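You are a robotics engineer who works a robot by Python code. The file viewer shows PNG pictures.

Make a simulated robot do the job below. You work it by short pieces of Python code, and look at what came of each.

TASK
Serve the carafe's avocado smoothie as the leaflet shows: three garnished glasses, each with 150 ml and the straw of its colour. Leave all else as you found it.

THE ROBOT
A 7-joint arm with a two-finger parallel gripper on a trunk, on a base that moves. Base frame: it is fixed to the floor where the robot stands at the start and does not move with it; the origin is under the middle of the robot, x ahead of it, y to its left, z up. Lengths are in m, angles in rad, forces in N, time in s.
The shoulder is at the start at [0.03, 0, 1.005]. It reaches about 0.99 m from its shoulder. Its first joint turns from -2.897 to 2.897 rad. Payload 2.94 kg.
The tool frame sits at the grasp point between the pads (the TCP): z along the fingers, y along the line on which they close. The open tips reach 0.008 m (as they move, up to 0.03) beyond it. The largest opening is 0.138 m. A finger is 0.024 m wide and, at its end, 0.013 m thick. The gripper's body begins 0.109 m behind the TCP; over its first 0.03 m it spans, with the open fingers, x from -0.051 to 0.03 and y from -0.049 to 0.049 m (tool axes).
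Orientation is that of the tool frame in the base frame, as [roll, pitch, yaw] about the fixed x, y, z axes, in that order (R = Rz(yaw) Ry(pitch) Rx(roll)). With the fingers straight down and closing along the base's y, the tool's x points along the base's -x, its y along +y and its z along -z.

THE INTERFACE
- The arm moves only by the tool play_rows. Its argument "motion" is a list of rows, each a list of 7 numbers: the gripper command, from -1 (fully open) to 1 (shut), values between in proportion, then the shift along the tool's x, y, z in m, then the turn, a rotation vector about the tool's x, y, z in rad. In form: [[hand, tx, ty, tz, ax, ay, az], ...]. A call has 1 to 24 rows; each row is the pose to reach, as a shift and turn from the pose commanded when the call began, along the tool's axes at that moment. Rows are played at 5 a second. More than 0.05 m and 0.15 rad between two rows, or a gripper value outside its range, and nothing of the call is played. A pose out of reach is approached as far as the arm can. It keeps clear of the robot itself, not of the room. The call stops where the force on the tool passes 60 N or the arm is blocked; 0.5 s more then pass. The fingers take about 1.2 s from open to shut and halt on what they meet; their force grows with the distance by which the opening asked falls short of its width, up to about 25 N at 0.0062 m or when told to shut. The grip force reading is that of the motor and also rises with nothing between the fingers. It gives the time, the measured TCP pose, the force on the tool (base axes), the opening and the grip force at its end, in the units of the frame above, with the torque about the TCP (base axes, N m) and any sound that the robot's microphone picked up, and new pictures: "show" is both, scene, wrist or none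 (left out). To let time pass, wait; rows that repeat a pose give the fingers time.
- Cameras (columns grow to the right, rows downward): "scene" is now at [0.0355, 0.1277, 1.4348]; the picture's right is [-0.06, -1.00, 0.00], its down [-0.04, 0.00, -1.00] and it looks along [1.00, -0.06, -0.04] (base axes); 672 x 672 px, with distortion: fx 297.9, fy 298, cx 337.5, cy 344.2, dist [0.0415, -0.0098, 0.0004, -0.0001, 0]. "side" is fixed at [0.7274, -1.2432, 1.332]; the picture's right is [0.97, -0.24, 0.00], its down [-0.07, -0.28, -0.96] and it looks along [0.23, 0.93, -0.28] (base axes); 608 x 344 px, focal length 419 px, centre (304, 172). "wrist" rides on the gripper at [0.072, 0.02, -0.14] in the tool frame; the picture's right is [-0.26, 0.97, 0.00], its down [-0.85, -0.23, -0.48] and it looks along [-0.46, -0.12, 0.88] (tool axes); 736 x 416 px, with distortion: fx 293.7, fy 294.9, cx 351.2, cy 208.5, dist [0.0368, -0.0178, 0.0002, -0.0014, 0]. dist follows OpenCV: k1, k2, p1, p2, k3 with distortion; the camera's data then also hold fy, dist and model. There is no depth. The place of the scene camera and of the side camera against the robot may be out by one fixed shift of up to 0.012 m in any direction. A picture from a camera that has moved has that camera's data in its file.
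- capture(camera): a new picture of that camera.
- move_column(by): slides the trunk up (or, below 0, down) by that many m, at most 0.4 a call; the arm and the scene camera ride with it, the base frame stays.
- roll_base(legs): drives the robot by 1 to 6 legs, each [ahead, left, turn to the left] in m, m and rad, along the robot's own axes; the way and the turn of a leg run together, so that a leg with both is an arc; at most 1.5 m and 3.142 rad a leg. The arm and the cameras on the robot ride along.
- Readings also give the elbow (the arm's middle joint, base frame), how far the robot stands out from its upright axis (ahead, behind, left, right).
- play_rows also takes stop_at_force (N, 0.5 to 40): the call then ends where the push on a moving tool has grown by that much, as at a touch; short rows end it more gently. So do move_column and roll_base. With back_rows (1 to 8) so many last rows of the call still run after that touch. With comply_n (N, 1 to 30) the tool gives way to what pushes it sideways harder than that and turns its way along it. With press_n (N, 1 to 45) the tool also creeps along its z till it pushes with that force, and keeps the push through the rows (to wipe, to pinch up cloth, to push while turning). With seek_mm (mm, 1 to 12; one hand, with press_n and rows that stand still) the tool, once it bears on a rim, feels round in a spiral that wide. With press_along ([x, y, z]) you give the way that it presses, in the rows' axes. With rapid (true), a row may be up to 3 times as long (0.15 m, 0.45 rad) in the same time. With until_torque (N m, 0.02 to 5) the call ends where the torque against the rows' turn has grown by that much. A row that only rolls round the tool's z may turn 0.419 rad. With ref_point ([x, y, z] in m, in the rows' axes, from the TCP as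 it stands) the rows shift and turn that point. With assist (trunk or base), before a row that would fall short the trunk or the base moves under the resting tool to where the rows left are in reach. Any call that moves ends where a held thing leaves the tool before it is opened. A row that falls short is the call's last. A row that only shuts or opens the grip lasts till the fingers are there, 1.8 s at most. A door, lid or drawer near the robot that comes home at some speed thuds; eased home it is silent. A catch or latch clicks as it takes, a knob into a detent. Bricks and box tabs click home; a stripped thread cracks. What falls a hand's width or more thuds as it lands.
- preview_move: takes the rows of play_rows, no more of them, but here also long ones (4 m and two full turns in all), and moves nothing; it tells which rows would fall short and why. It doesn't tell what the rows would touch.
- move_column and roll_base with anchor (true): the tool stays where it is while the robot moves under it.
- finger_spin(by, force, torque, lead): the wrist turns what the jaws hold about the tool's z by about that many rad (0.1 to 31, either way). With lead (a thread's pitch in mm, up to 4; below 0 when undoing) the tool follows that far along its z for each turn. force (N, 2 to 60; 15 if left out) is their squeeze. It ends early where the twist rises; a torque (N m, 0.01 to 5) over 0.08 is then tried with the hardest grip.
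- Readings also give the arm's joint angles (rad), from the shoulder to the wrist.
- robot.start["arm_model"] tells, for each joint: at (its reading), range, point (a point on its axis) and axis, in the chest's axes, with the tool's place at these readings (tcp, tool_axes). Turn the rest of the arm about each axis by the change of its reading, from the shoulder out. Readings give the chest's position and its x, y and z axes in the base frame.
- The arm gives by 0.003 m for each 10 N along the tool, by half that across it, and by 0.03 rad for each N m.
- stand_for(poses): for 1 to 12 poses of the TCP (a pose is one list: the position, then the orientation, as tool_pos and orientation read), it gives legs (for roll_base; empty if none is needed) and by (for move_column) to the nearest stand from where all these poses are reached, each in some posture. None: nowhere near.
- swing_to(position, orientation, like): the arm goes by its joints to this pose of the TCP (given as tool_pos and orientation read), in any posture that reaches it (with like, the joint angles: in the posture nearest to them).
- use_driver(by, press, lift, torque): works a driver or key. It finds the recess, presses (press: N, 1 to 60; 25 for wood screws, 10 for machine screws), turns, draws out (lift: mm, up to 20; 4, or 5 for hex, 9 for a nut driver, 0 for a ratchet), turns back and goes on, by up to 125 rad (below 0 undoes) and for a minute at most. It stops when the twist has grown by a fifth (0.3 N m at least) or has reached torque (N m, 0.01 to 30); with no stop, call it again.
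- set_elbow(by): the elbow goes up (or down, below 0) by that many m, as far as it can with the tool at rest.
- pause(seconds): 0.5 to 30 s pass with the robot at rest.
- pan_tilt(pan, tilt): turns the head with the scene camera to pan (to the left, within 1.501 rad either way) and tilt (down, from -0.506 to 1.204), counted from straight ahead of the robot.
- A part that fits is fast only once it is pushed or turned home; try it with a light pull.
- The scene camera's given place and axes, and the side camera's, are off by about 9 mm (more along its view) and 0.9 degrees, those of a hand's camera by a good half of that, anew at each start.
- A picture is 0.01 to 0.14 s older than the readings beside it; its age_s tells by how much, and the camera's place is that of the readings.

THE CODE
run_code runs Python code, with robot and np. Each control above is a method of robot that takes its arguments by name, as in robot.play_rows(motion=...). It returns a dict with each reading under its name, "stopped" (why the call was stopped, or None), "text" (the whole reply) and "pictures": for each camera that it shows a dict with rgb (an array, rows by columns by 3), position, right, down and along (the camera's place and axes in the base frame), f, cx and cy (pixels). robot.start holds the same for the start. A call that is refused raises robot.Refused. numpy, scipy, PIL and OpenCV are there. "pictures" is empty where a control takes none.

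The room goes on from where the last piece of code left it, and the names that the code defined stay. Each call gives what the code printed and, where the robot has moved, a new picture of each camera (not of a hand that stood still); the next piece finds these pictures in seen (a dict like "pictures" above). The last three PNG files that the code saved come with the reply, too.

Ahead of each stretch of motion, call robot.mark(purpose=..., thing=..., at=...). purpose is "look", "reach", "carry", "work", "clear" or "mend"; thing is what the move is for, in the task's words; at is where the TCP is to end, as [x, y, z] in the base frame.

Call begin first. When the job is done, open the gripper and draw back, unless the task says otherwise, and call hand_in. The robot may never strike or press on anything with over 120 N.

Request:
begin()

```text
The code runs in /workdir/runs/start0.
clock: 0.0
tool_pos: [0.3832, -0.1101, 1.0664]
orientation: [3.141, 0.0, -3.141]
contact_force: [-0.2, 0.4, -0.2]
wrist_torque: [0.04, -0.01, 0.01]
width: 0.138
gripper_force: 0.0
joint angles: [0.623, -0.044, 0.311, 1.785, 0.014, 1.396, -0.314]
elbow: [0.0527, -0.0024, 1.3668]
trunk travel left (down, up): [-0.225, 0.229]
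robot x, y, heading: [-0.0034, 0.002, 0.002]
stands out: [0.434, 0.283, 0.283, 0.283]
chest position: [-0.0002, 0.0003, 1.0051]
chest axes: [[1.0, 0.0, 0.0], [0.0, 1.0, 0.0], [0.0, 0.0, 1.0]]
head pan, tilt: [-0.063, 0.042]
at 0 s; pictures: scene, wrist, side
```

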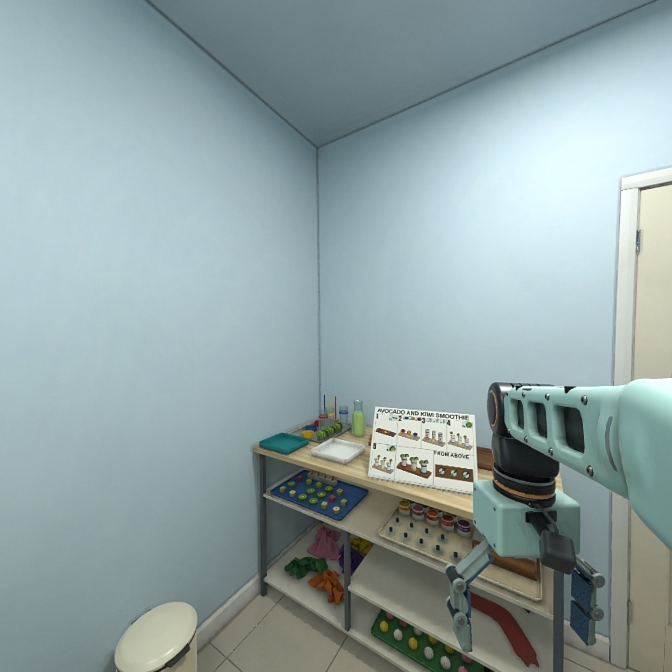

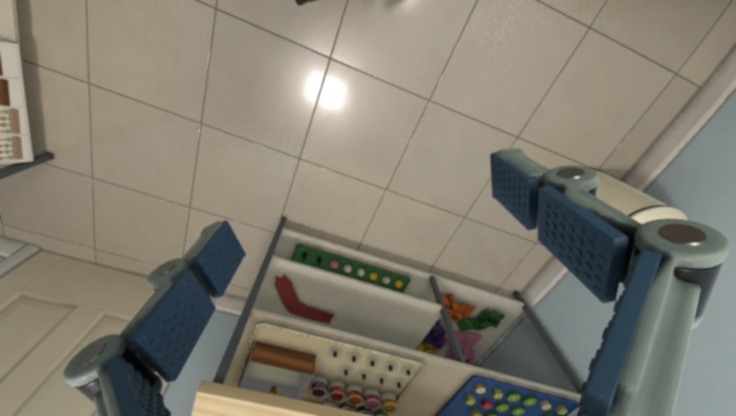

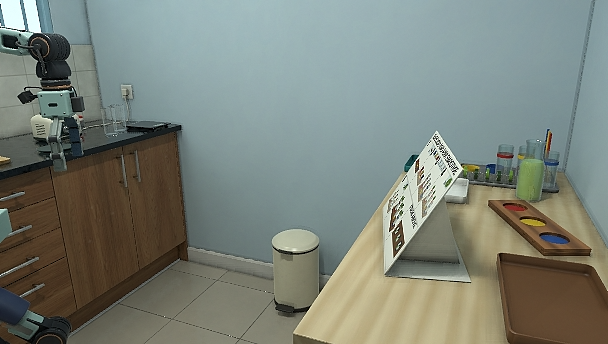

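```python
import numpy as np, cv2, os
from PIL import Image
print(robot.start.keys())
for k,v in robot.start.items():
    if k not in('pictures','text'): print(k,v)
P=robot.start['pictures']
for k,p in P.items():
    print(k,{a:b for a,b in p.items() if a!='rgb'})
def crop(p,x0,y0,x1,y1,s=4,name='c.png'):
    im=Image.fromarray(p['rgb']).crop((x0,y0,x1,y1)).resize((int((x1-x0)*s),int((y1-y0)*s)),Image.LANCZOS); im.save(name)
crop(P['scene'],240,380,510,520,5,'a.png')
crop(P['side'],370,110,608,344,5,'b.png')
```

```text
dict_keys(['stopped', 'text', 'clock', 'tool_pos', 'orientation', 'contact_force', 'wrist_torque', 'width', 'gripper_force', 'joint angles', 'elbow', 'trunk travel left (down, up)', 'robot x, y, heading', 'stands out', 'chest position', 'chest axes', 'head pan, tilt', 'pictures', 'arm_model'])
stopped None
clock 0.0
tool_pos [0.3832, -0.1101, 1.0664]
orientation [3.141, 0.0, -3.141]
contact_force [-0.2, 0.4, -0.2]
wrist_torque [0.04, -0.01, 0.01]
width 0.138
gripper_force 0.0
joint angles [0.623, -0.044, 0.311, 1.785, 0.014, 1.396, -0.314]
elbow [0.0527, -0.0024, 1.3668]
trunk travel left (down, up) [-0.225, 0.229]
robot x, y, heading [-0.0034, 0.002, 0.002]
stands out [0.434, 0.283, 0.283, 0.283]
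chest position [-0.0002, 0.0003, 1.0051]
chest axes [[1.0, 0.0, 0.0], [0.0, 1.0, 0.0], [0.0, 0.0, 1.0]]
head pan, tilt [-0.063, 0.042]
arm_model {'at': [0.62238, -0.04346, 0.31015, 1.78617, 0.01344, 1.39696, -0.31486], 'range': [[-2.86234, 2.86234], [-1.46608, 2.05949], [-2.56563, 2.56563], [0.03491, 2.56563], [-2.86234, 2.86234], [-2.00713, 2.00713], [-3.00197, 3.00197]], 'point': [[0.03, 0.0, -0.14], [0.03, 0.0, 0.0], [0.0262, 0.0027, 0.1079], [0.0498, -0.0014, 0.3611], [0.1605, -0.0369, 0.3754], [0.3834, -0.1095, 0.3342], [0.3834, -0.1095, 0.2642]], 'axis': [[0.0, 0.0, -1.0], [0.583, 0.8124, 0.0], [-0.0353, 0.0253, 0.9991], [0.3074, 0.9515, -0.0133], [0.9365, -0.305, -0.1731], [0.3097, 0.9508, 0.0], [0.0, 0.0, -1.0]], 'slides': [False, False, False, False, False, False, False], 'tcp': [0.3834, -0.1095, 0.0622], 'tool_axes': [[-1.0, 0.0, 0.0], [0.0, 1.0, 0.0], [0.0, 0.0, -1.0]]}
scene {'position': array([0.0355, 0.1277, 1.4348]), 'right': array([-0.0626, -0.998 ,  0.    ]), 'down': array([-0.0426,  0.0027, -0.9991]), 'along': array([ 0.9971, -0.0625, -0.0427]), 'f': 297.9, 'cx': 337.5, 'cy': 344.2, 'fy': 298.0, 'dist': array([ 0.0415, -0.0098,  0.0004, -0.0001,  0.    ]), 'model': 'radial', 'age_s': 0.052}
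wrist {'position': array([ 0.3111, -0.0894,  1.208 ]), 'right': array([ 2.612e-01,  9.653e-01, -8.000e-04]), 'down': array([ 0.8493, -0.2294,  0.4755]), 'along': array([ 0.4588, -0.1249, -0.8797]), 'f': 293.7, 'cx': 351.2, 'cy': 208.5, 'fy': 294.9, 'dist': array([ 0.0368, -0.0178,  0.0002, -0.0014,  0.    ]), 'model': 'radial', 'age_s': 0.05}
side {'position': array([ 0.7274, -1.2432,  1.332 ]), 'right': array([ 0.9718, -0.2359,  0.    ]), 'down': array([-0.0669, -0.2757, -0.9589]), 'along': array([ 0.2262,  0.9318, -0.2837]), 'f': 418.9, 'cx': 304.0, 'cy': 172.0, 'age_s': 0.038}
at 0 s; pictures: a.png, b.png
```

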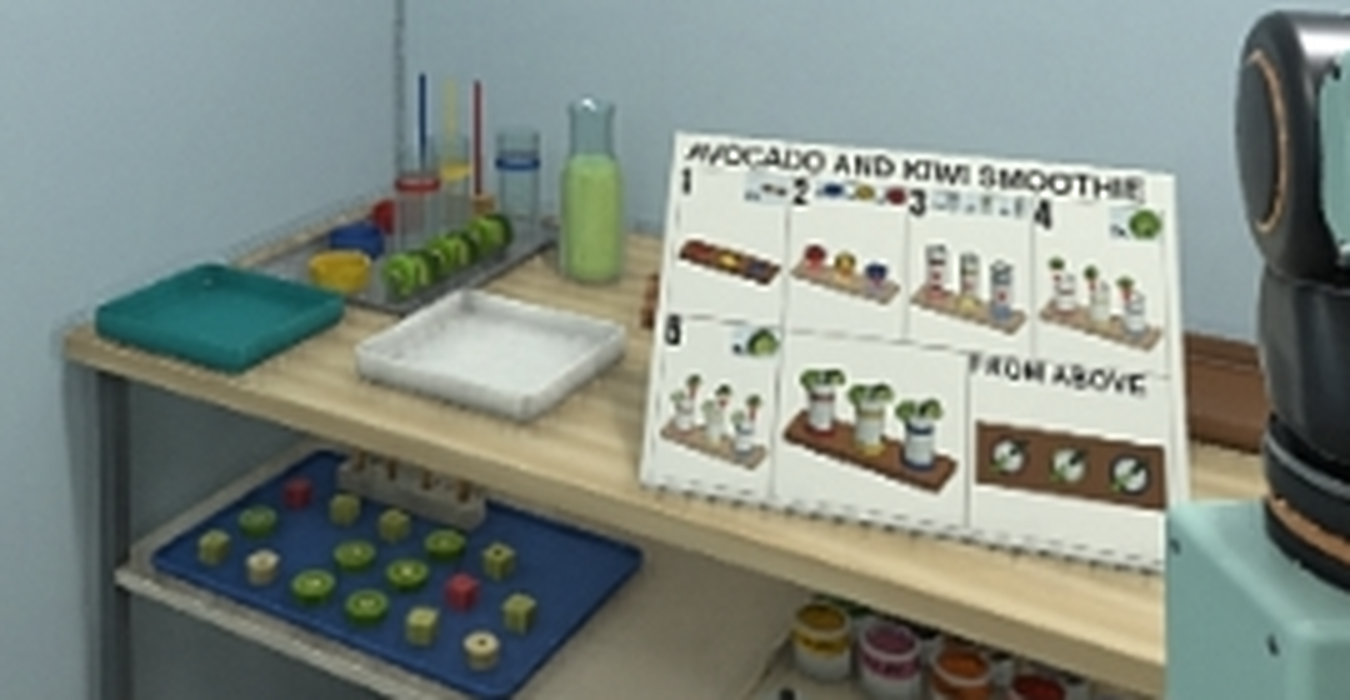

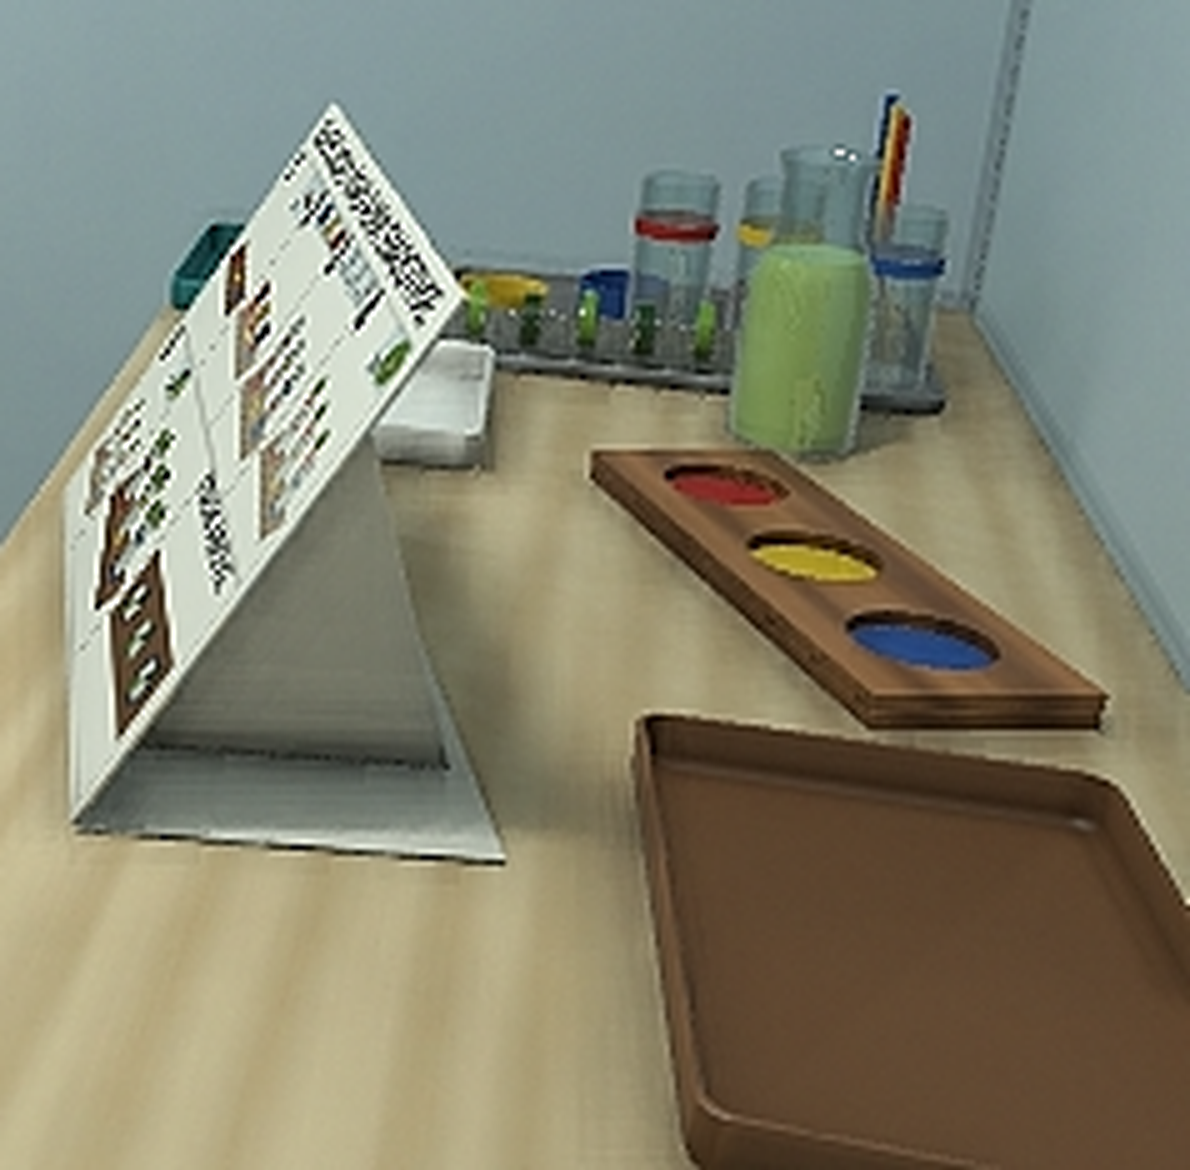

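```python
from scipy.spatial.transform import Rotation as Rot
def Kd(p):
    K=np.array([[p['f'],0,p['cx']],[0,p.get('fy',p['f']),p['cy']],[0,0,1.]]); d=np.array(p.get('dist',np.zeros(5)),float); return K,d
def camR(p): return np.array([p['right'],p['down'],p['along']]).T
def ray(p,u,v):
    K,d=Kd(p); q=cv2.undistortPointsIter(np.array([[[u,v]]],float),K,d,None,None,(3,50,1e-10))[0,0]
    r=camR(p)@np.array([q[0],q[1],1.]); return np.array(p['position'],float), r/np.linalg.norm(r)
def proj(p,X):
    X=np.atleast_2d(np.array(X,float)); K,d=Kd(p); c=(X-p['position'])@camR(p)
    uv,_=cv2.projectPoints(c,np.zeros(3),np.zeros(3),K,d); uv=uv[:,0]; return uv[0] if len(uv)==1 else uv
def onz(p,u,v,z):
    o,r=ray(p,u,v); return o+r*(z-o[2])/r[2]
def tri(*obs):
    A=np.zeros((3,3)); b=np.zeros(3); rs=[]
    for p,u,v in obs:
        o,r=ray(p,u,v); M=np.eye(3)-np.outer(r,r); A+=M; b+=M@o; rs.append((o,M))
    X=np.linalg.solve(A,b); return X.round(4),[round(float(np.linalg.norm(M@(X-o))),4) for o,M in rs]
S,D=P['scene'],P['side']
s=lambda x,y:(S,240+x/5,380+y/5)
d=lambda x,y:(D,370+x/5,110+y/5)
print('leaf TL',tri(s(677,131),d(333,103)))
print('leaf TR',tri(s(1173,174),d(466,292)))
print('leaf BL',tri(s(641,484),d(65,490)))
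print('carafe top',tri(s(591,100),d(826,155)))
print('carafe bot',tri(s(591,272),d(795,440)))
print('red top',tri(s(419,148),d(681,180)))
print('blue top',tri(s(519,135),d(912,212)))
print('red straw',tri(s(477,82),d(905,112)))
```

```text
leaf TL (array([ 1.4035, -0.135 ,  1.0907]), [0.0047, 0.0047])
leaf TR (array([ 1.2376, -0.5189,  1.0918]), [0.0041, 0.0041])
leaf BL (array([ 1.2691, -0.0777,  0.8302]), [0.0082, 0.0082])
carafe top (array([ 1.7885, -0.1055,  1.0321]), [0.0056, 0.0056])
carafe bot (array([ 1.7984, -0.1062,  0.8269]), [0.0101, 0.0101])
red top (array([1.8496, 0.0986, 0.9641]), [0.0078, 0.0078])
blue top (array([ 1.9375, -0.0316,  0.9603]), [0.0124, 0.0124])
red straw (array([1.9685, 0.0207, 1.0224]), [0.0118, 0.0118])
at 0 s; pictures: none, as the robot has not moved
```

```python
z=0.83
for n,o in dict(FLcorner=s(65,335),edge2=s(1165,625),edge3=s(600,480),whiteF=s(525,412),whiteL=s(360,375),whiteR=s(625,355),tealF=s(235,370),leafBL=s(641,484)).items(): print(n,onz(*o,z).round(3))
for n,o in dict(e1=(D,293,335),e2=(D,370,220),e3=(D,400,176),back=(D,564,173),back2=(D,608,248),leafBR=d(77,828),leafbackR=d(503,860),b1=d(591,478),b2=d(868,727),b3=d(1105,727),tray=d(640,760),tray2=d(1120,820)).items(): print(n,onz(*o,z).round(3))
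print('bin',onz(S,157,630,0.3))
```

```text
FLcorner [1.609 0.473 0.83 ]
edge2 [ 1.036 -0.408  0.83 ]
edge3 [ 1.26  -0.043  0.83 ]
whiteF [1.392 0.008 0.83 ]
whiteL [1.484 0.162 0.83 ]
whiteR [ 1.516 -0.105  0.83 ]
tealF [1.505 0.285 0.83 ]
leafBL [ 1.251 -0.077  0.83 ]
e1 [ 0.861 -0.608  0.83 ]
e2 [ 1.201 -0.142  0.83 ]
e3 [1.496 0.257 0.83 ]
back [2.183 0.134 0.83 ]
back2 [ 1.736 -0.464  0.83 ]
leafBR [ 1.111 -0.455  0.83 ]
leafbackR [ 1.285 -0.526  0.83 ]
b1 [ 1.63  -0.121  0.83 ]
b2 [ 1.54  -0.458  0.83 ]
b3 [ 1.657 -0.487  0.83 ]
tray [ 1.406 -0.461  0.83 ]
tray2 [ 1.584 -0.562  0.83 ]
bin [1.2026835  0.74198332 0.3       ]
at 0 s; pictures: none, as the robot has not moved
```

```python
th=np.radians(-36.3); N=np.array([np.cos(th),np.sin(th),0]); L=np.array([-np.sin(th),np.cos(th),0]); Z=np.array([0,0,1.])
def W(n,l,z): return n*N+l*L+z*Z
def T(X): X=np.array(X); return np.array([X@N,X@L,X[...,2]]).T.round(4)
def leg_to(cur,x,y,h):
    dh=h-cur[2]; c,s_=np.cos(cur[2]),np.sin(cur[2]); dx=np.array([c*(x-cur[0])+s_*(y-cur[1]),-s_*(x-cur[0])+c*(y-cur[1])])
    if abs(dh)<1e-4: return [float(dx[0]),float(dx[1]),0.]
    A=np.array([[np.sin(dh),-(1-np.cos(dh))],[1-np.cos(dh),np.sin(dh)]])/dh
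    v=np.linalg.solve(A,dx); return [float(v[0]),float(v[1]),float(dh)]
g=W(0.68,0.36,0)
leg=leg_to(robot.start['robot x, y, heading'],g[0],g[1],th); print(leg)
robot.mark(purpose='look',thing='leaflet',at=list(W(1.06,0.25,1.066)))
r=robot.roll_base(legs=[leg]); print(r['text'])
r=robot.pan_tilt(pan=0.05,tilt=0.75); print(r['text'])
crop(P['side'],0,60,200,180,5,'a.png')
```

```text
[0.7752734990569389, 0.13085158816046139, -0.6355545184739416]
clock: 4.3
tool_pos: [0.9966, -0.4364, 1.0676]
orientation: [-3.14, -0.001, 2.492]
contact_force: [0.8, 0.8, 0.0]
wrist_torque: [0.03, 0.0, 0.04]
width: 0.138
gripper_force: 0.0
joint angles: [0.623, -0.044, 0.311, 1.785, 0.014, 1.398, -0.314]
elbow: [0.7992, -0.1503, 1.3668]
trunk travel left (down, up): [-0.225, 0.229]
robot x, y, heading: [0.7592, -0.1176, -0.653]
stands out: [0.434, 0.283, 0.283, 0.283]
chest position: [0.7588, -0.1168, 1.0046]
chest axes: [[0.796, -0.6053, 0.0001], [0.6053, 0.796, 0.0], [-0.0001, 0.0001, 1.0]]
head pan, tilt: [-0.063, 0.042]
clock: 5.7
tool_pos: [0.997, -0.4366, 1.0675]
orientation: [-3.14, -0.001, 2.49]
contact_force: [0.4, -0.1, 0.0]
wrist_torque: [0.0, 0.05, 0.03]
width: 0.138
gripper_force: 0.1
joint angles: [0.623, -0.044, 0.311, 1.785, 0.014, 1.396, -0.314]
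elbow: [0.7992, -0.1503, 1.3668]
trunk travel left (down, up): [-0.225, 0.229]
robot x, y, heading: [0.7595, -0.1177, -0.655]
stands out: [0.434, 0.283, 0.283, 0.283]
chest position: [0.7591, -0.117, 1.0046]
chest axes: [[0.796, -0.6053, 0.0], [0.6053, 0.796, 0.0], [0.0, 0.0, 1.0]]
head pan, tilt: [0.049, 0.749]
at 6 s; pictures: scene, wrist, side, a.png
```

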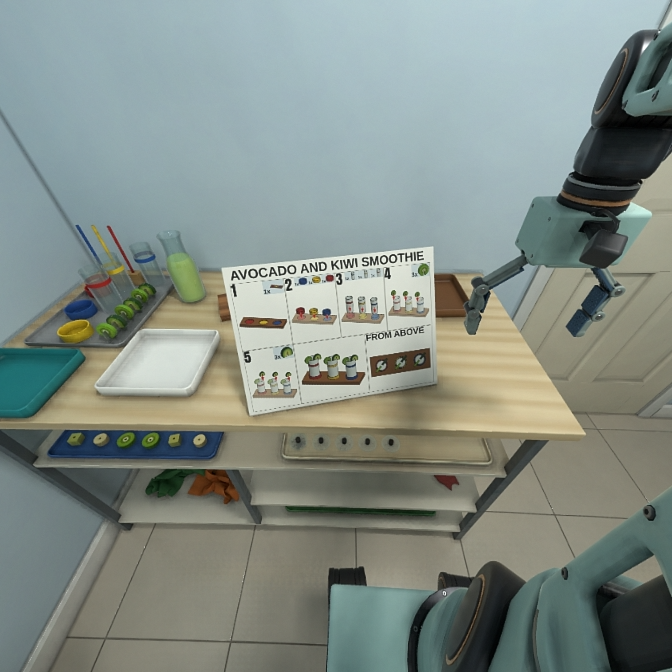

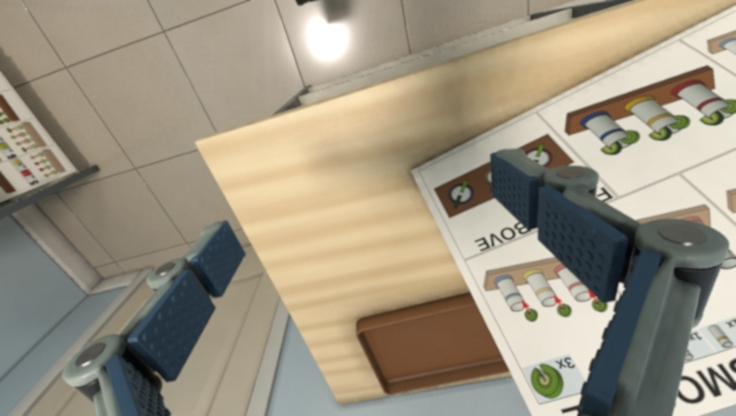

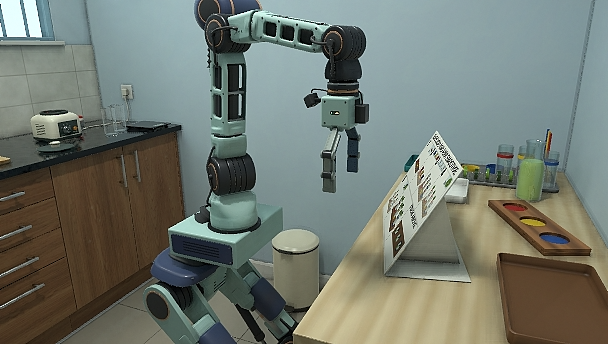

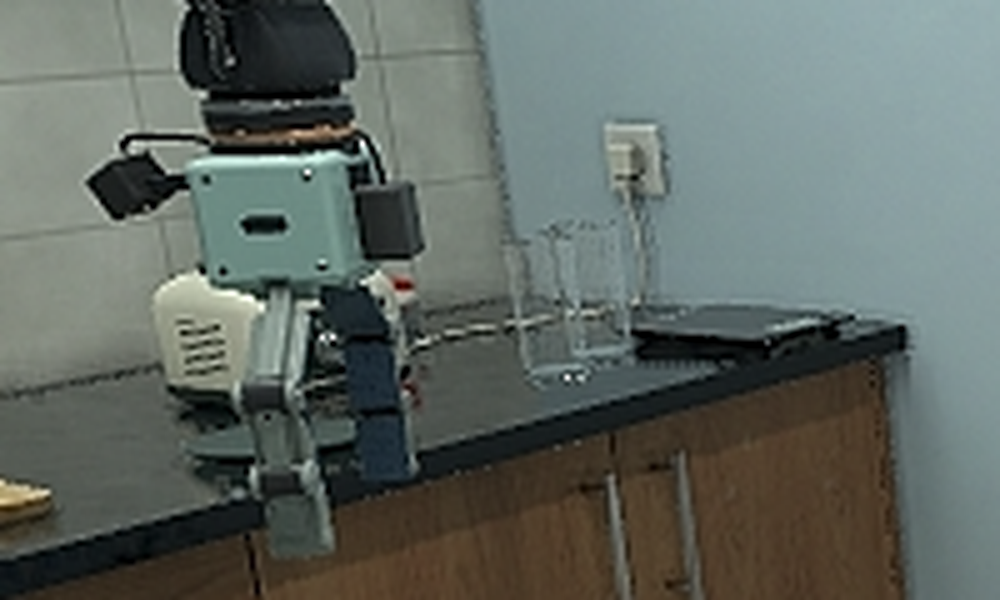

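```python
S1=seen['scene']; W1=seen['wrist']; D1=seen['side']
def stack(cam,n=8):
    ps=[robot.capture(camera=cam)['pictures'][cam] for _ in range(n)]
    p=dict(ps[-1]); p['rgb']=np.mean([q['rgb'].astype(float) for q in ps],0).round().astype(np.uint8); return p
S1=stack('scene',6)
crop(S1,215,240,445,420,6,'a.png')
crop(S1,10,210,240,400,6,'b.png')
Image.fromarray(W1['rgb'][::-1,::-1]).crop((0,0,340,416)).resize((1020,1248),Image.LANCZOS).save('c.png')
```

```text
at 6 s; pictures: a.png, b.png, c.png
```

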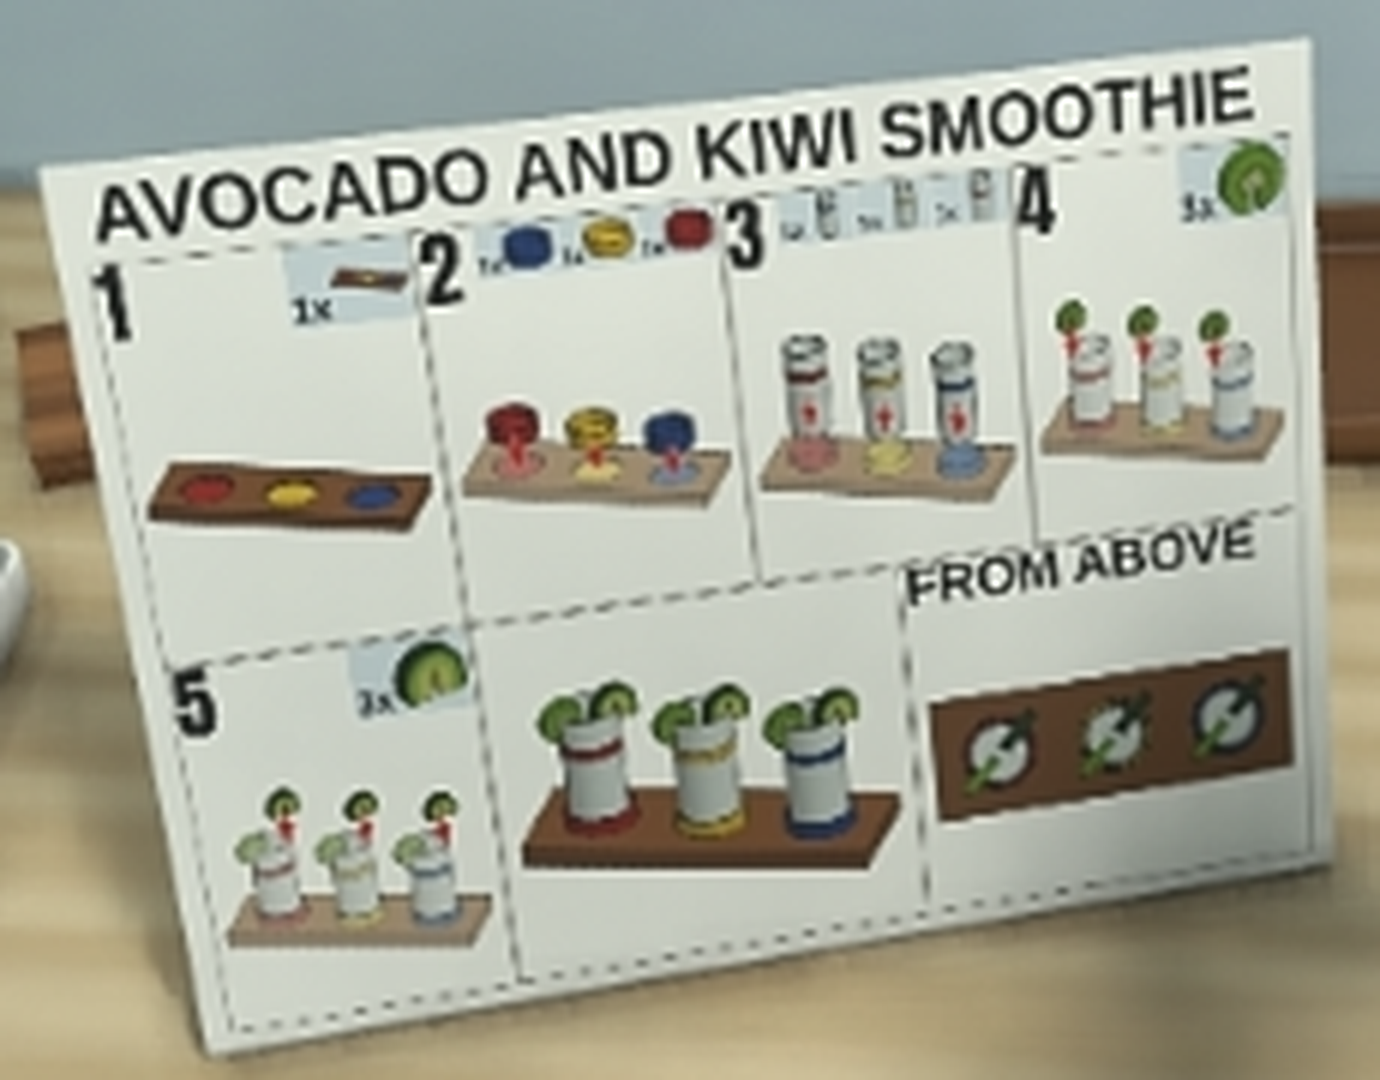

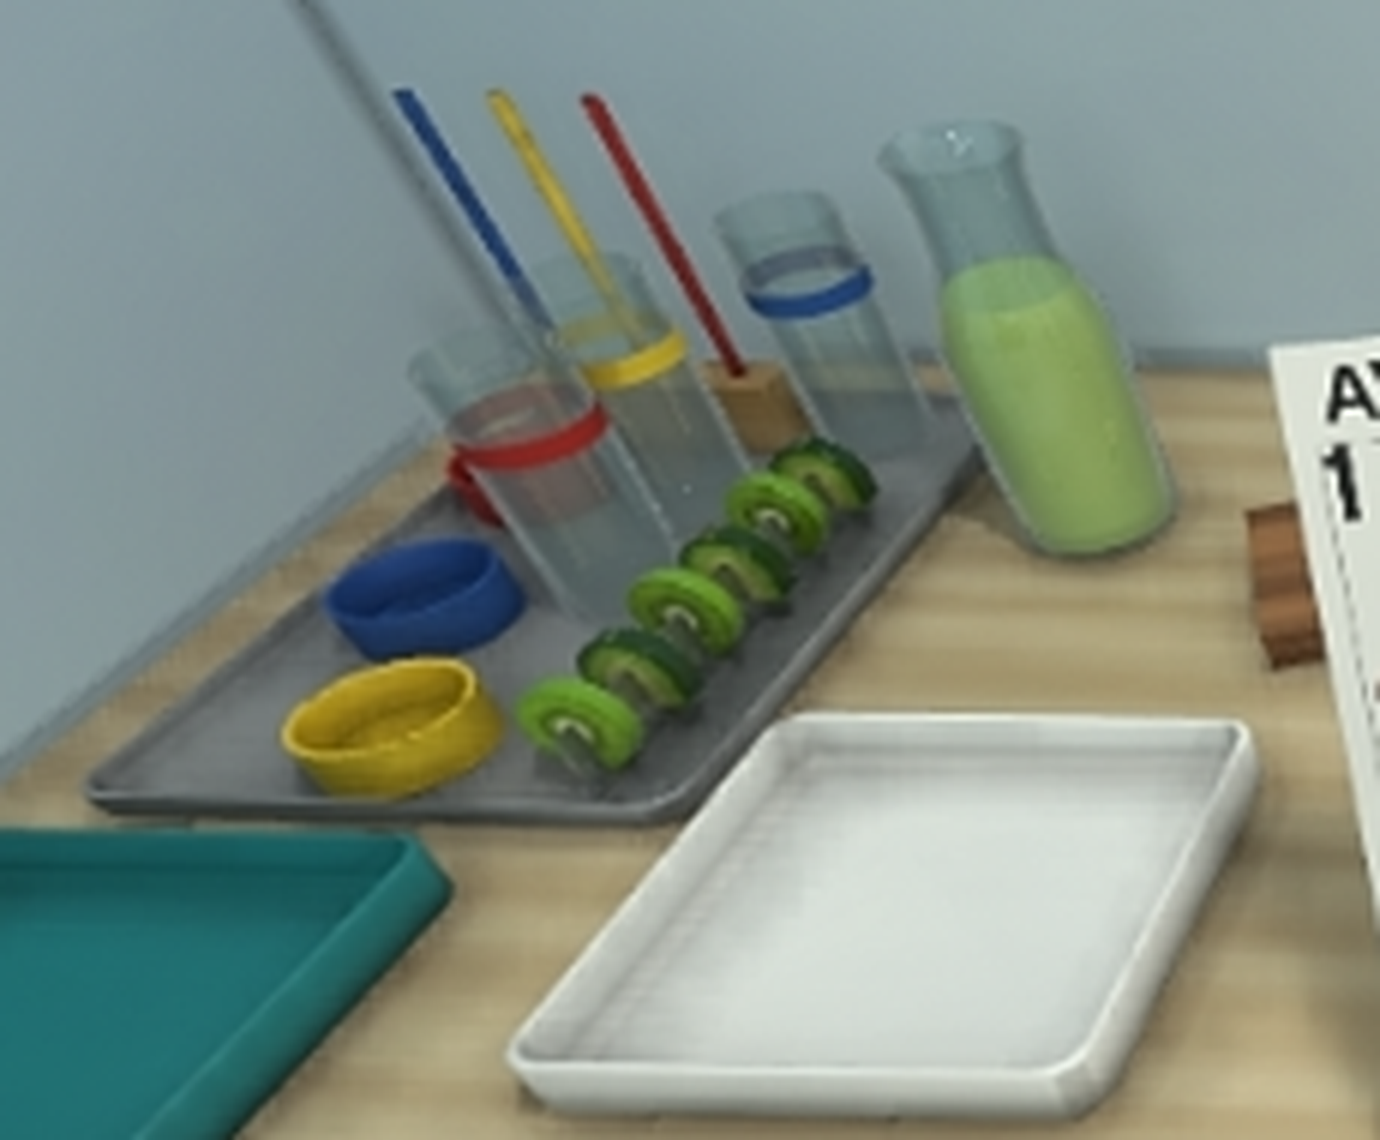

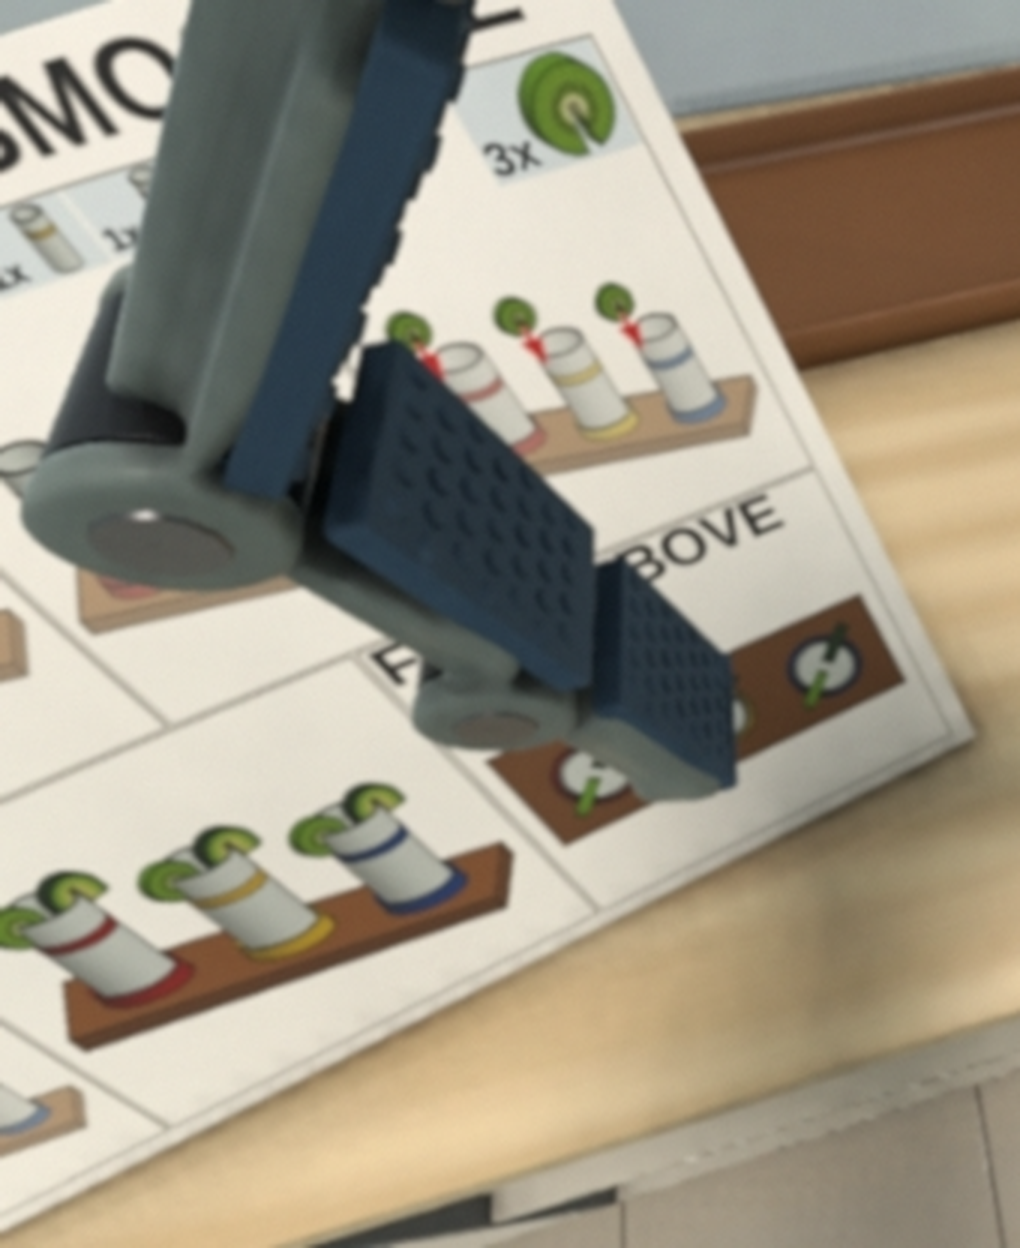

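```python
s1=lambda x,y:(S1,10+x/6-0.5,210+y/6-0.5)
s=lambda x,y:(S,240+x/5-.5,380+y/5-.5)
d=lambda x,y:(D,370+x/5-.5,110+y/5-.5)
def show(n,*o):
    X,e=tri(*o); print(n,T(X),e)
show('carafe top',s1(955,148),d(826,155),s(591,103))
show('carafe bot',s1(1100,510),d(795,440),s(591,272))
show('red top',s1(482,362),d(681,180),s(419,148))
show('blue top',s1(778,218),d(912,212),s(519,135))
show('red straw',s1(590,97),d(905,112),s(477,82))
show('yel straw',s1(497,93),d(897,104),s(451,78))
show('blue straw',s1(402,92),d(890,96),s(423,74))
show('yel coaster',s1(382,707),d(500,283),s(339,260))
show('kiwi0',s1(578,725),d(478,312),s(405,275))
show('kiwi2',s1(778,512),d(703,330))
show('avo2',s1(824,480),s(492,233))
for n,(u,v) in dict(FR=(585,434),Fm=(300,428),FL=(0,422),BR=(468,272),legRfloor=(457,538),legMfloor=(257,525)).items(): print(n,T(onz(S1,u,v,0.83 if 'floor' not in n else 0)))
for n,o in dict(red=d(726,485),yel=d(815,557),blue=d(922,640),c1=d(591,451),c2=d(868,696),c3=d(1107,695),c4=d(778,449)).items(): print(n,T(onz(*o,0.85)))
show('leafTL',(S1,215+42/6-.5,240+167/6-.5),s(677,131),d(333,103))
show('leafTR',(S1,215+1310/6-.5,240+38/6-.5),s(1173,174),d(466,292))
show('leafBL',(S1,215+210/6-.5,240+1053/6-.5),s(641,484),d(65,490))
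show('leafBR',(S1,215+1335/6-.5,240+868/6-.5),d(77,828))
crop(S1,100,400,672,672,2.4,'a.png')
```

```text
carafe top [1.4995 0.9774 1.0264] [0.0128, 0.0126, 0.0026]
carafe bot [1.5079 0.9825 0.8246] [0.0098, 0.0136, 0.0055]
red top [1.4255 1.1785 0.9592] [0.0168, 0.0149, 0.0046]
blue top [1.5759 1.1269 0.956 ] [0.0141, 0.0179, 0.0065]
red straw [1.57   1.1865 1.0179] [0.0144, 0.0178, 0.0051]
yel straw [1.57   1.229  1.0178] [0.0139, 0.0164, 0.0056]
blue straw [1.5709 1.2751 1.0169] [0.014, 0.0157, 0.0052]
yel coaster [1.3041 1.204  0.8558] [0.0136, 0.0166, 0.0044]
kiwi0 [1.2913 1.1046 0.8596] [0.0142, 0.0143, 0.007]
kiwi2 [1.4509 1.1111 0.8615] [0.0136, 0.0136]
avo2 [1.4524 1.0835 0.8641] [0.0005, 0.0005]
FR [1.0327 0.0296 0.83  ]
Fm [1.0236 0.5787 0.83  ]
FL [1.0239 1.1679 0.83  ]
BR [1.6514 0.0733 0.83  ]
legRfloor [1.0733 0.0416 0.    ]
legMfloor [1.0899 0.829  0.    ]
red [1.4602 0.8336 0.85  ]
yel [1.5011 0.7255 0.85  ]
blue [1.5426 0.6222 0.85  ]
c1 [1.3814 0.868  0.85  ]
c2 [1.5084 0.5378 0.85  ]
c3 [1.6192 0.5852 0.85  ]
c4 [1.4961 0.92   0.85  ]
leafTL [1.2066 0.7247 1.0885] [0.0091, 0.0024, 0.0084]
leafTR [1.302  0.3173 1.0898] [0.0067, 0.0022, 0.0065]
leafBL [1.0617 0.6891 0.8299] [0.0093, 0.0046, 0.012]
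leafBR [1.1574 0.2854 0.8279] [0.009, 0.009]
at 6 s; pictures: a.png
```

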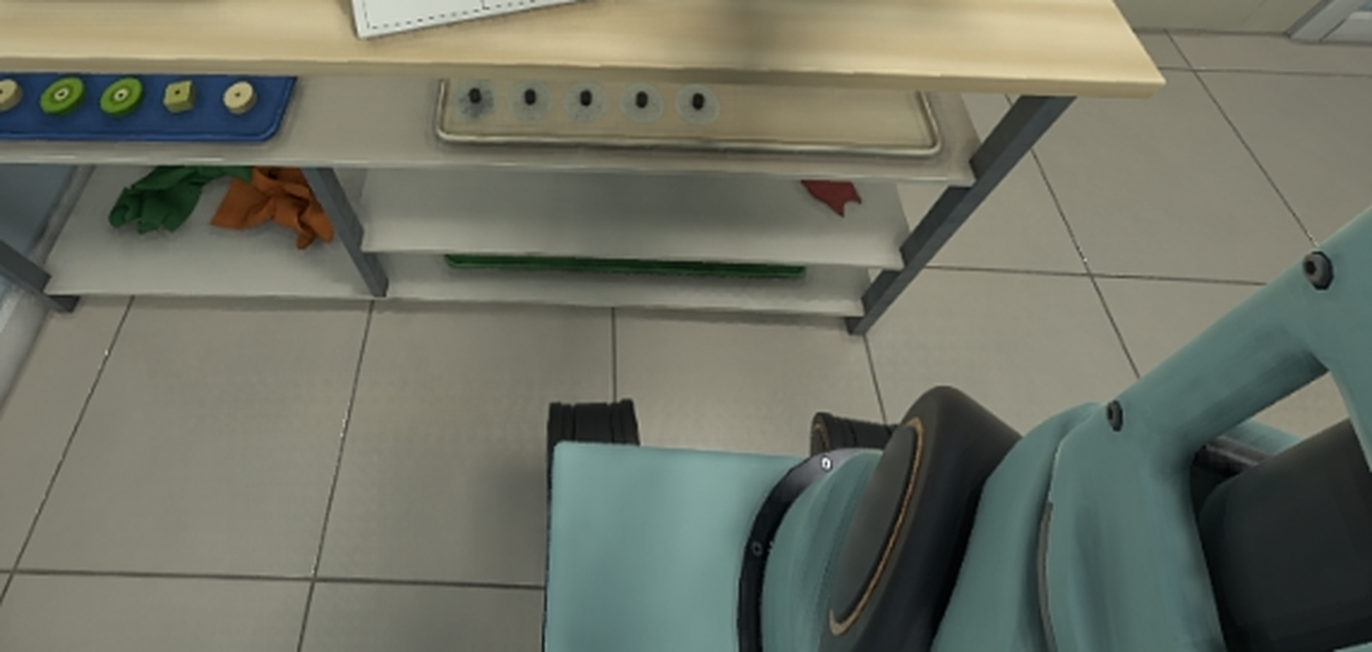

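```python
show('bin',(D,296,240),(S,156,636))
print('bin edge',T(onz(D,272,243,0.38)),T(onz(D,319,243,0.38)))
K,dd=Kd(S1)
und=cv2.undistort(S1['rgb'],K,dd)
src=np.array([[215+42/6,240+167/6],[215+1310/6,240+38/6],[215+1335/6,240+868/6],[215+210/6,240+1053/6]],np.float32)-.5
srcu=cv2.undistortPoints(src[:,None],K,dd,P=K)[:,0]
H=cv2.getPerspectiveTransform(srcu.astype(np.float32),np.array([[0,0],[1260,0],[1260,891],[0,891]],np.float32))
Image.fromarray(cv2.warpPerspective(und,H,(1260,891),flags=cv2.INTER_CUBIC)).save('a.png')
crop(D1,130,170,340,344,5,'b.png')
```

```text
bin [0.503  1.2585 0.3518] [0.0167, 0.0167]
bin edge [0.4234 1.1591 0.38  ] [0.6443 1.2513 0.38  ]
at 6 s; pictures: a.png, b.png
```

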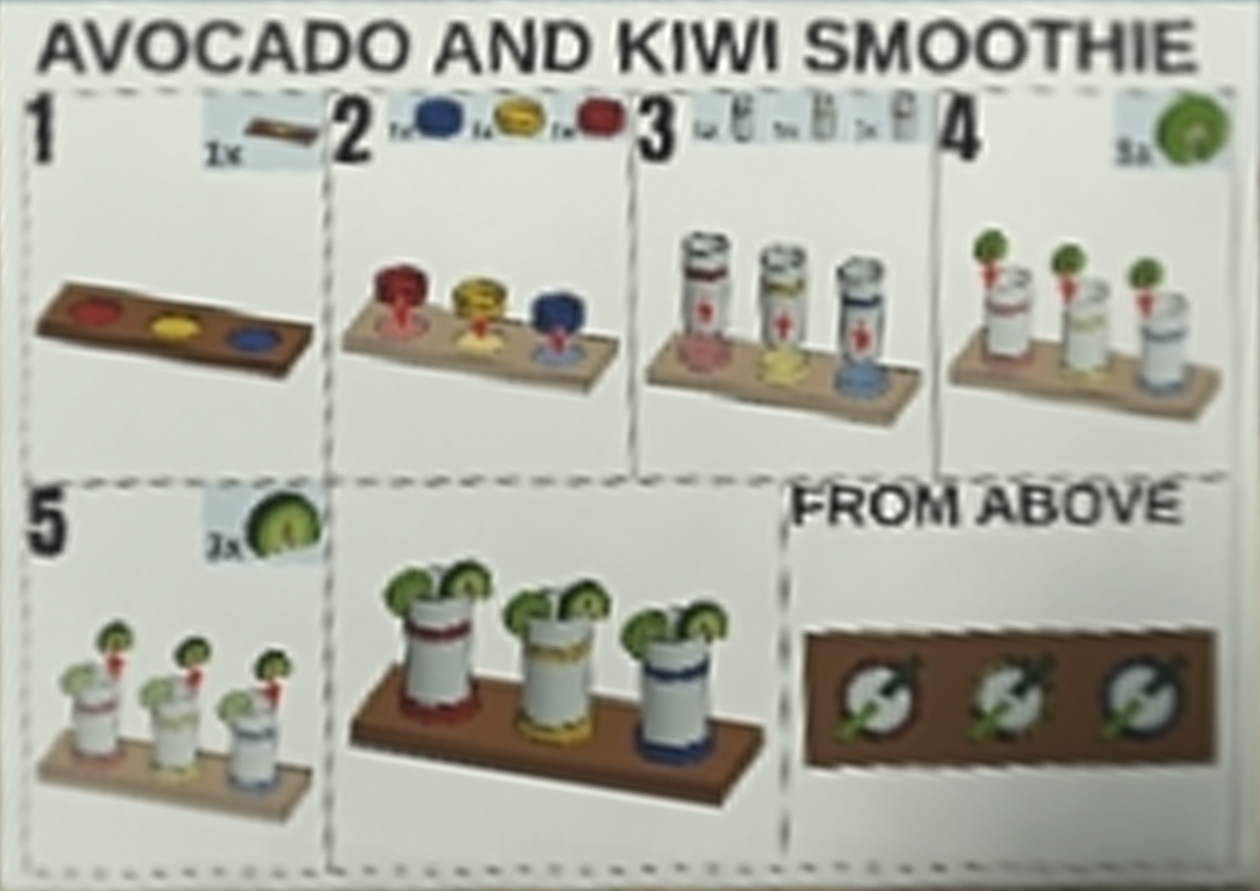

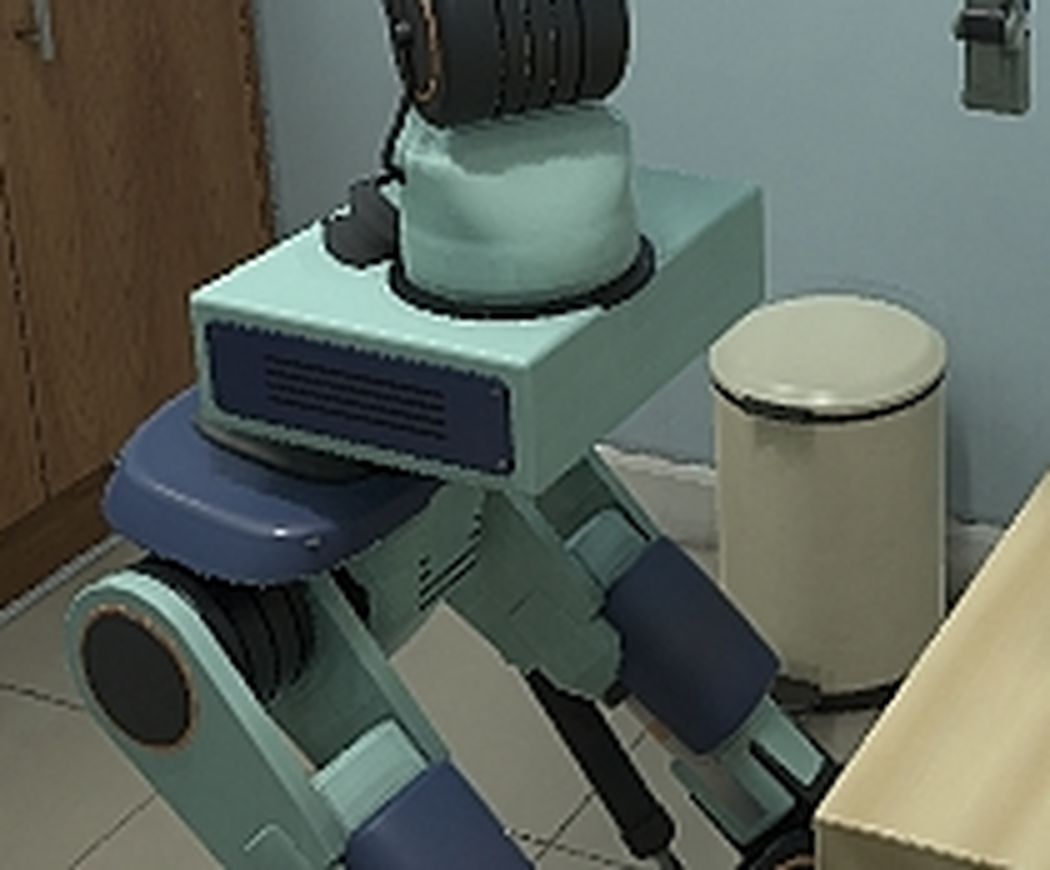

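```python
PICS=[]  # (name, picture, readings)
def keep(name,p,r=None): PICS.append((name,p,r)); return p
keep('S0',S,robot.start); keep('S1',S1,r); keep('W1',W1,r); keep('W0',P['wrist'],robot.start)
def brief(r):
    print('stop',r['stopped'],'| t',r['clock'],'| tcp',T(r['tool_pos']),'| F',r['contact_force'],'| M',r['wrist_torque'],'| w',r['width'],r['gripper_force'],'| q',r['joint angles'],'| elbow',T(r['elbow']))
robot.mark(purpose='reach',thing='coasters',at=list(W(1.15,0.79,1.26)))
r=robot.move_column(by=0.19); brief(r); print(r['stands out'],r['robot x, y, heading'])
g=W(0.765,0.89,0)
leg=leg_to(r['robot x, y, heading'],g[0],g[1],th); print(leg)
r=robot.roll_base(legs=[leg]); print(r['text']); print(T(r['chest position']))
```

```text
stop None | t 8.6 | tcp [1.0627 0.239  1.2571] | F [0.0, 0.0, 0.3] | M [-0.02, 0.01, 0.02] | w 0.138 0.0 | q [0.641, -0.044, 0.326, 1.78, 0.014, 1.403, -0.316] | elbow [0.7301 0.3518 1.5547]
[0.434, 0.283, 0.283, 0.283] [0.7595, -0.1177, -0.655]
[0.07747526357521428, 0.5360955564058412, 0.021445481526058408]
clock: 14.0
tool_pos: [1.3955, -0.0344, 1.2562]
orientation: [3.141, 0.0, 2.512]
contact_force: [0.0, -0.2, -0.2]
wrist_torque: [0.03, -0.02, -0.02]
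width: 0.138
gripper_force: 0.0
joint angles: [0.641, -0.044, 0.326, 1.78, 0.014, 1.403, -0.316]
elbow: [1.1896, 0.2508, 1.5535]
trunk travel left (down, up): [-0.413, 0.041]
robot x, y, heading: [1.1497, 0.2828, -0.629]
stands out: [0.435, 0.283, 0.283, 0.283]
chest position: [1.1499, 0.2796, 1.1915]
chest axes: [[0.809, -0.5878, 0.0], [0.5878, 0.809, 0.0002], [-0.0001, -0.0002, 1.0]]
head pan, tilt: [0.049, 0.749]
[0.7612 0.9061 1.1915]
at 14 s; pictures: scene, wrist, side
```

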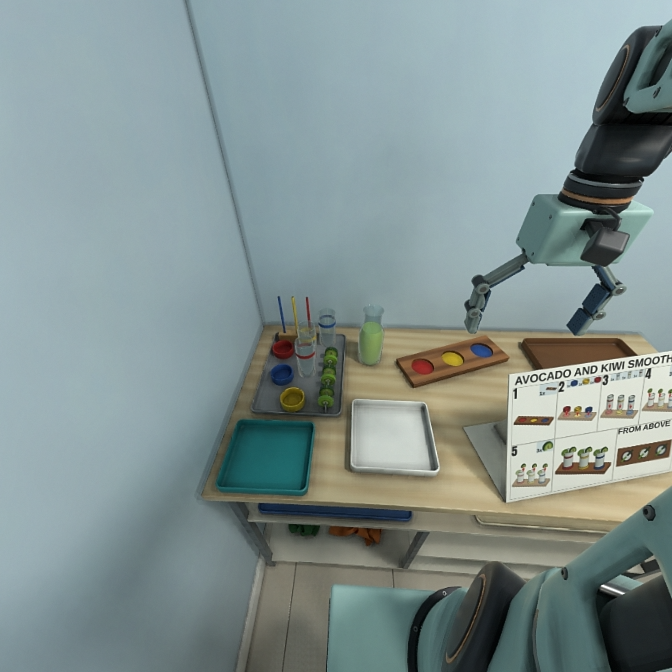

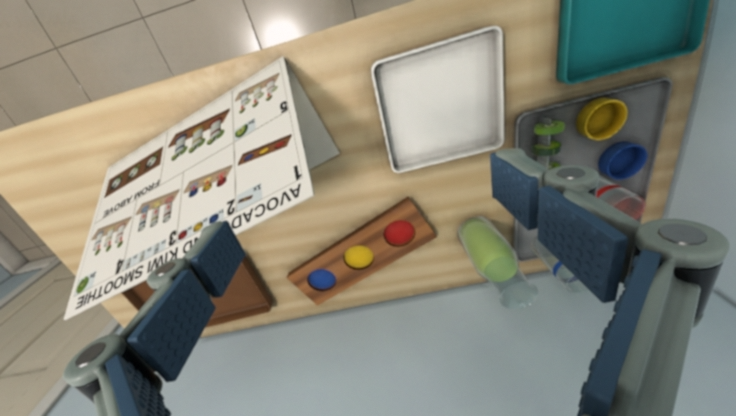

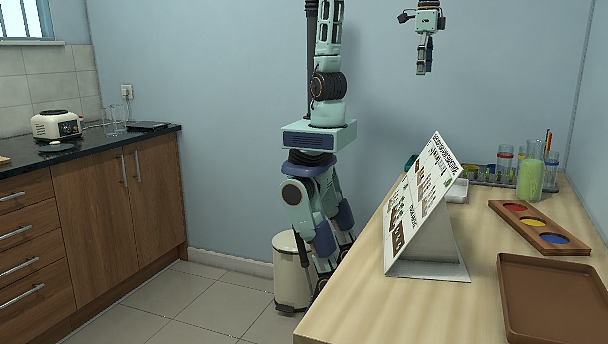

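```python
R2=r
S2=keep('S2',stack('scene',8),r); W2=keep('W2',stack('wrist',6),r); D2=stack('side',8)
crop(S2,245,285,395,425,9,'a.png')
crop(S2,385,320,525,400,9,'b.png')
crop(W2,270,60,690,320,3.3,'c.png')
print({k:v for k,v in W2.items() if k!='rgb'}); print({k:v for k,v in S2.items() if k!='rgb'})
```

```text
{'position': array([1.3495, 0.0238, 1.3978]), 'right': array([ 0.7785,  0.6276, -0.0009]), 'down': array([ 0.5524, -0.6845,  0.4757]), 'along': array([ 0.298 , -0.3708, -0.8796]), 'f': 293.7, 'cx': 351.2, 'cy': 208.5, 'fy': 294.9, 'dist': array([ 0.0368, -0.0178,  0.0002, -0.0014,  0.    ]), 'model': 'radial', 'age_s': 0.053}
{'position': array([1.249 , 0.381 , 1.5428]), 'right': array([-5.470e-01, -8.371e-01, -2.000e-04]), 'down': array([-0.5697,  0.3725, -0.7326]), 'along': array([ 0.6134, -0.4006, -0.6807]), 'f': 297.9, 'cx': 337.5, 'cy': 344.2, 'fy': 298.0, 'dist': array([ 0.0415, -0.0098,  0.0004, -0.0001,  0.    ]), 'model': 'radial', 'age_s': 0.022}
at 14 s; pictures: a.png, b.png, c.png
```

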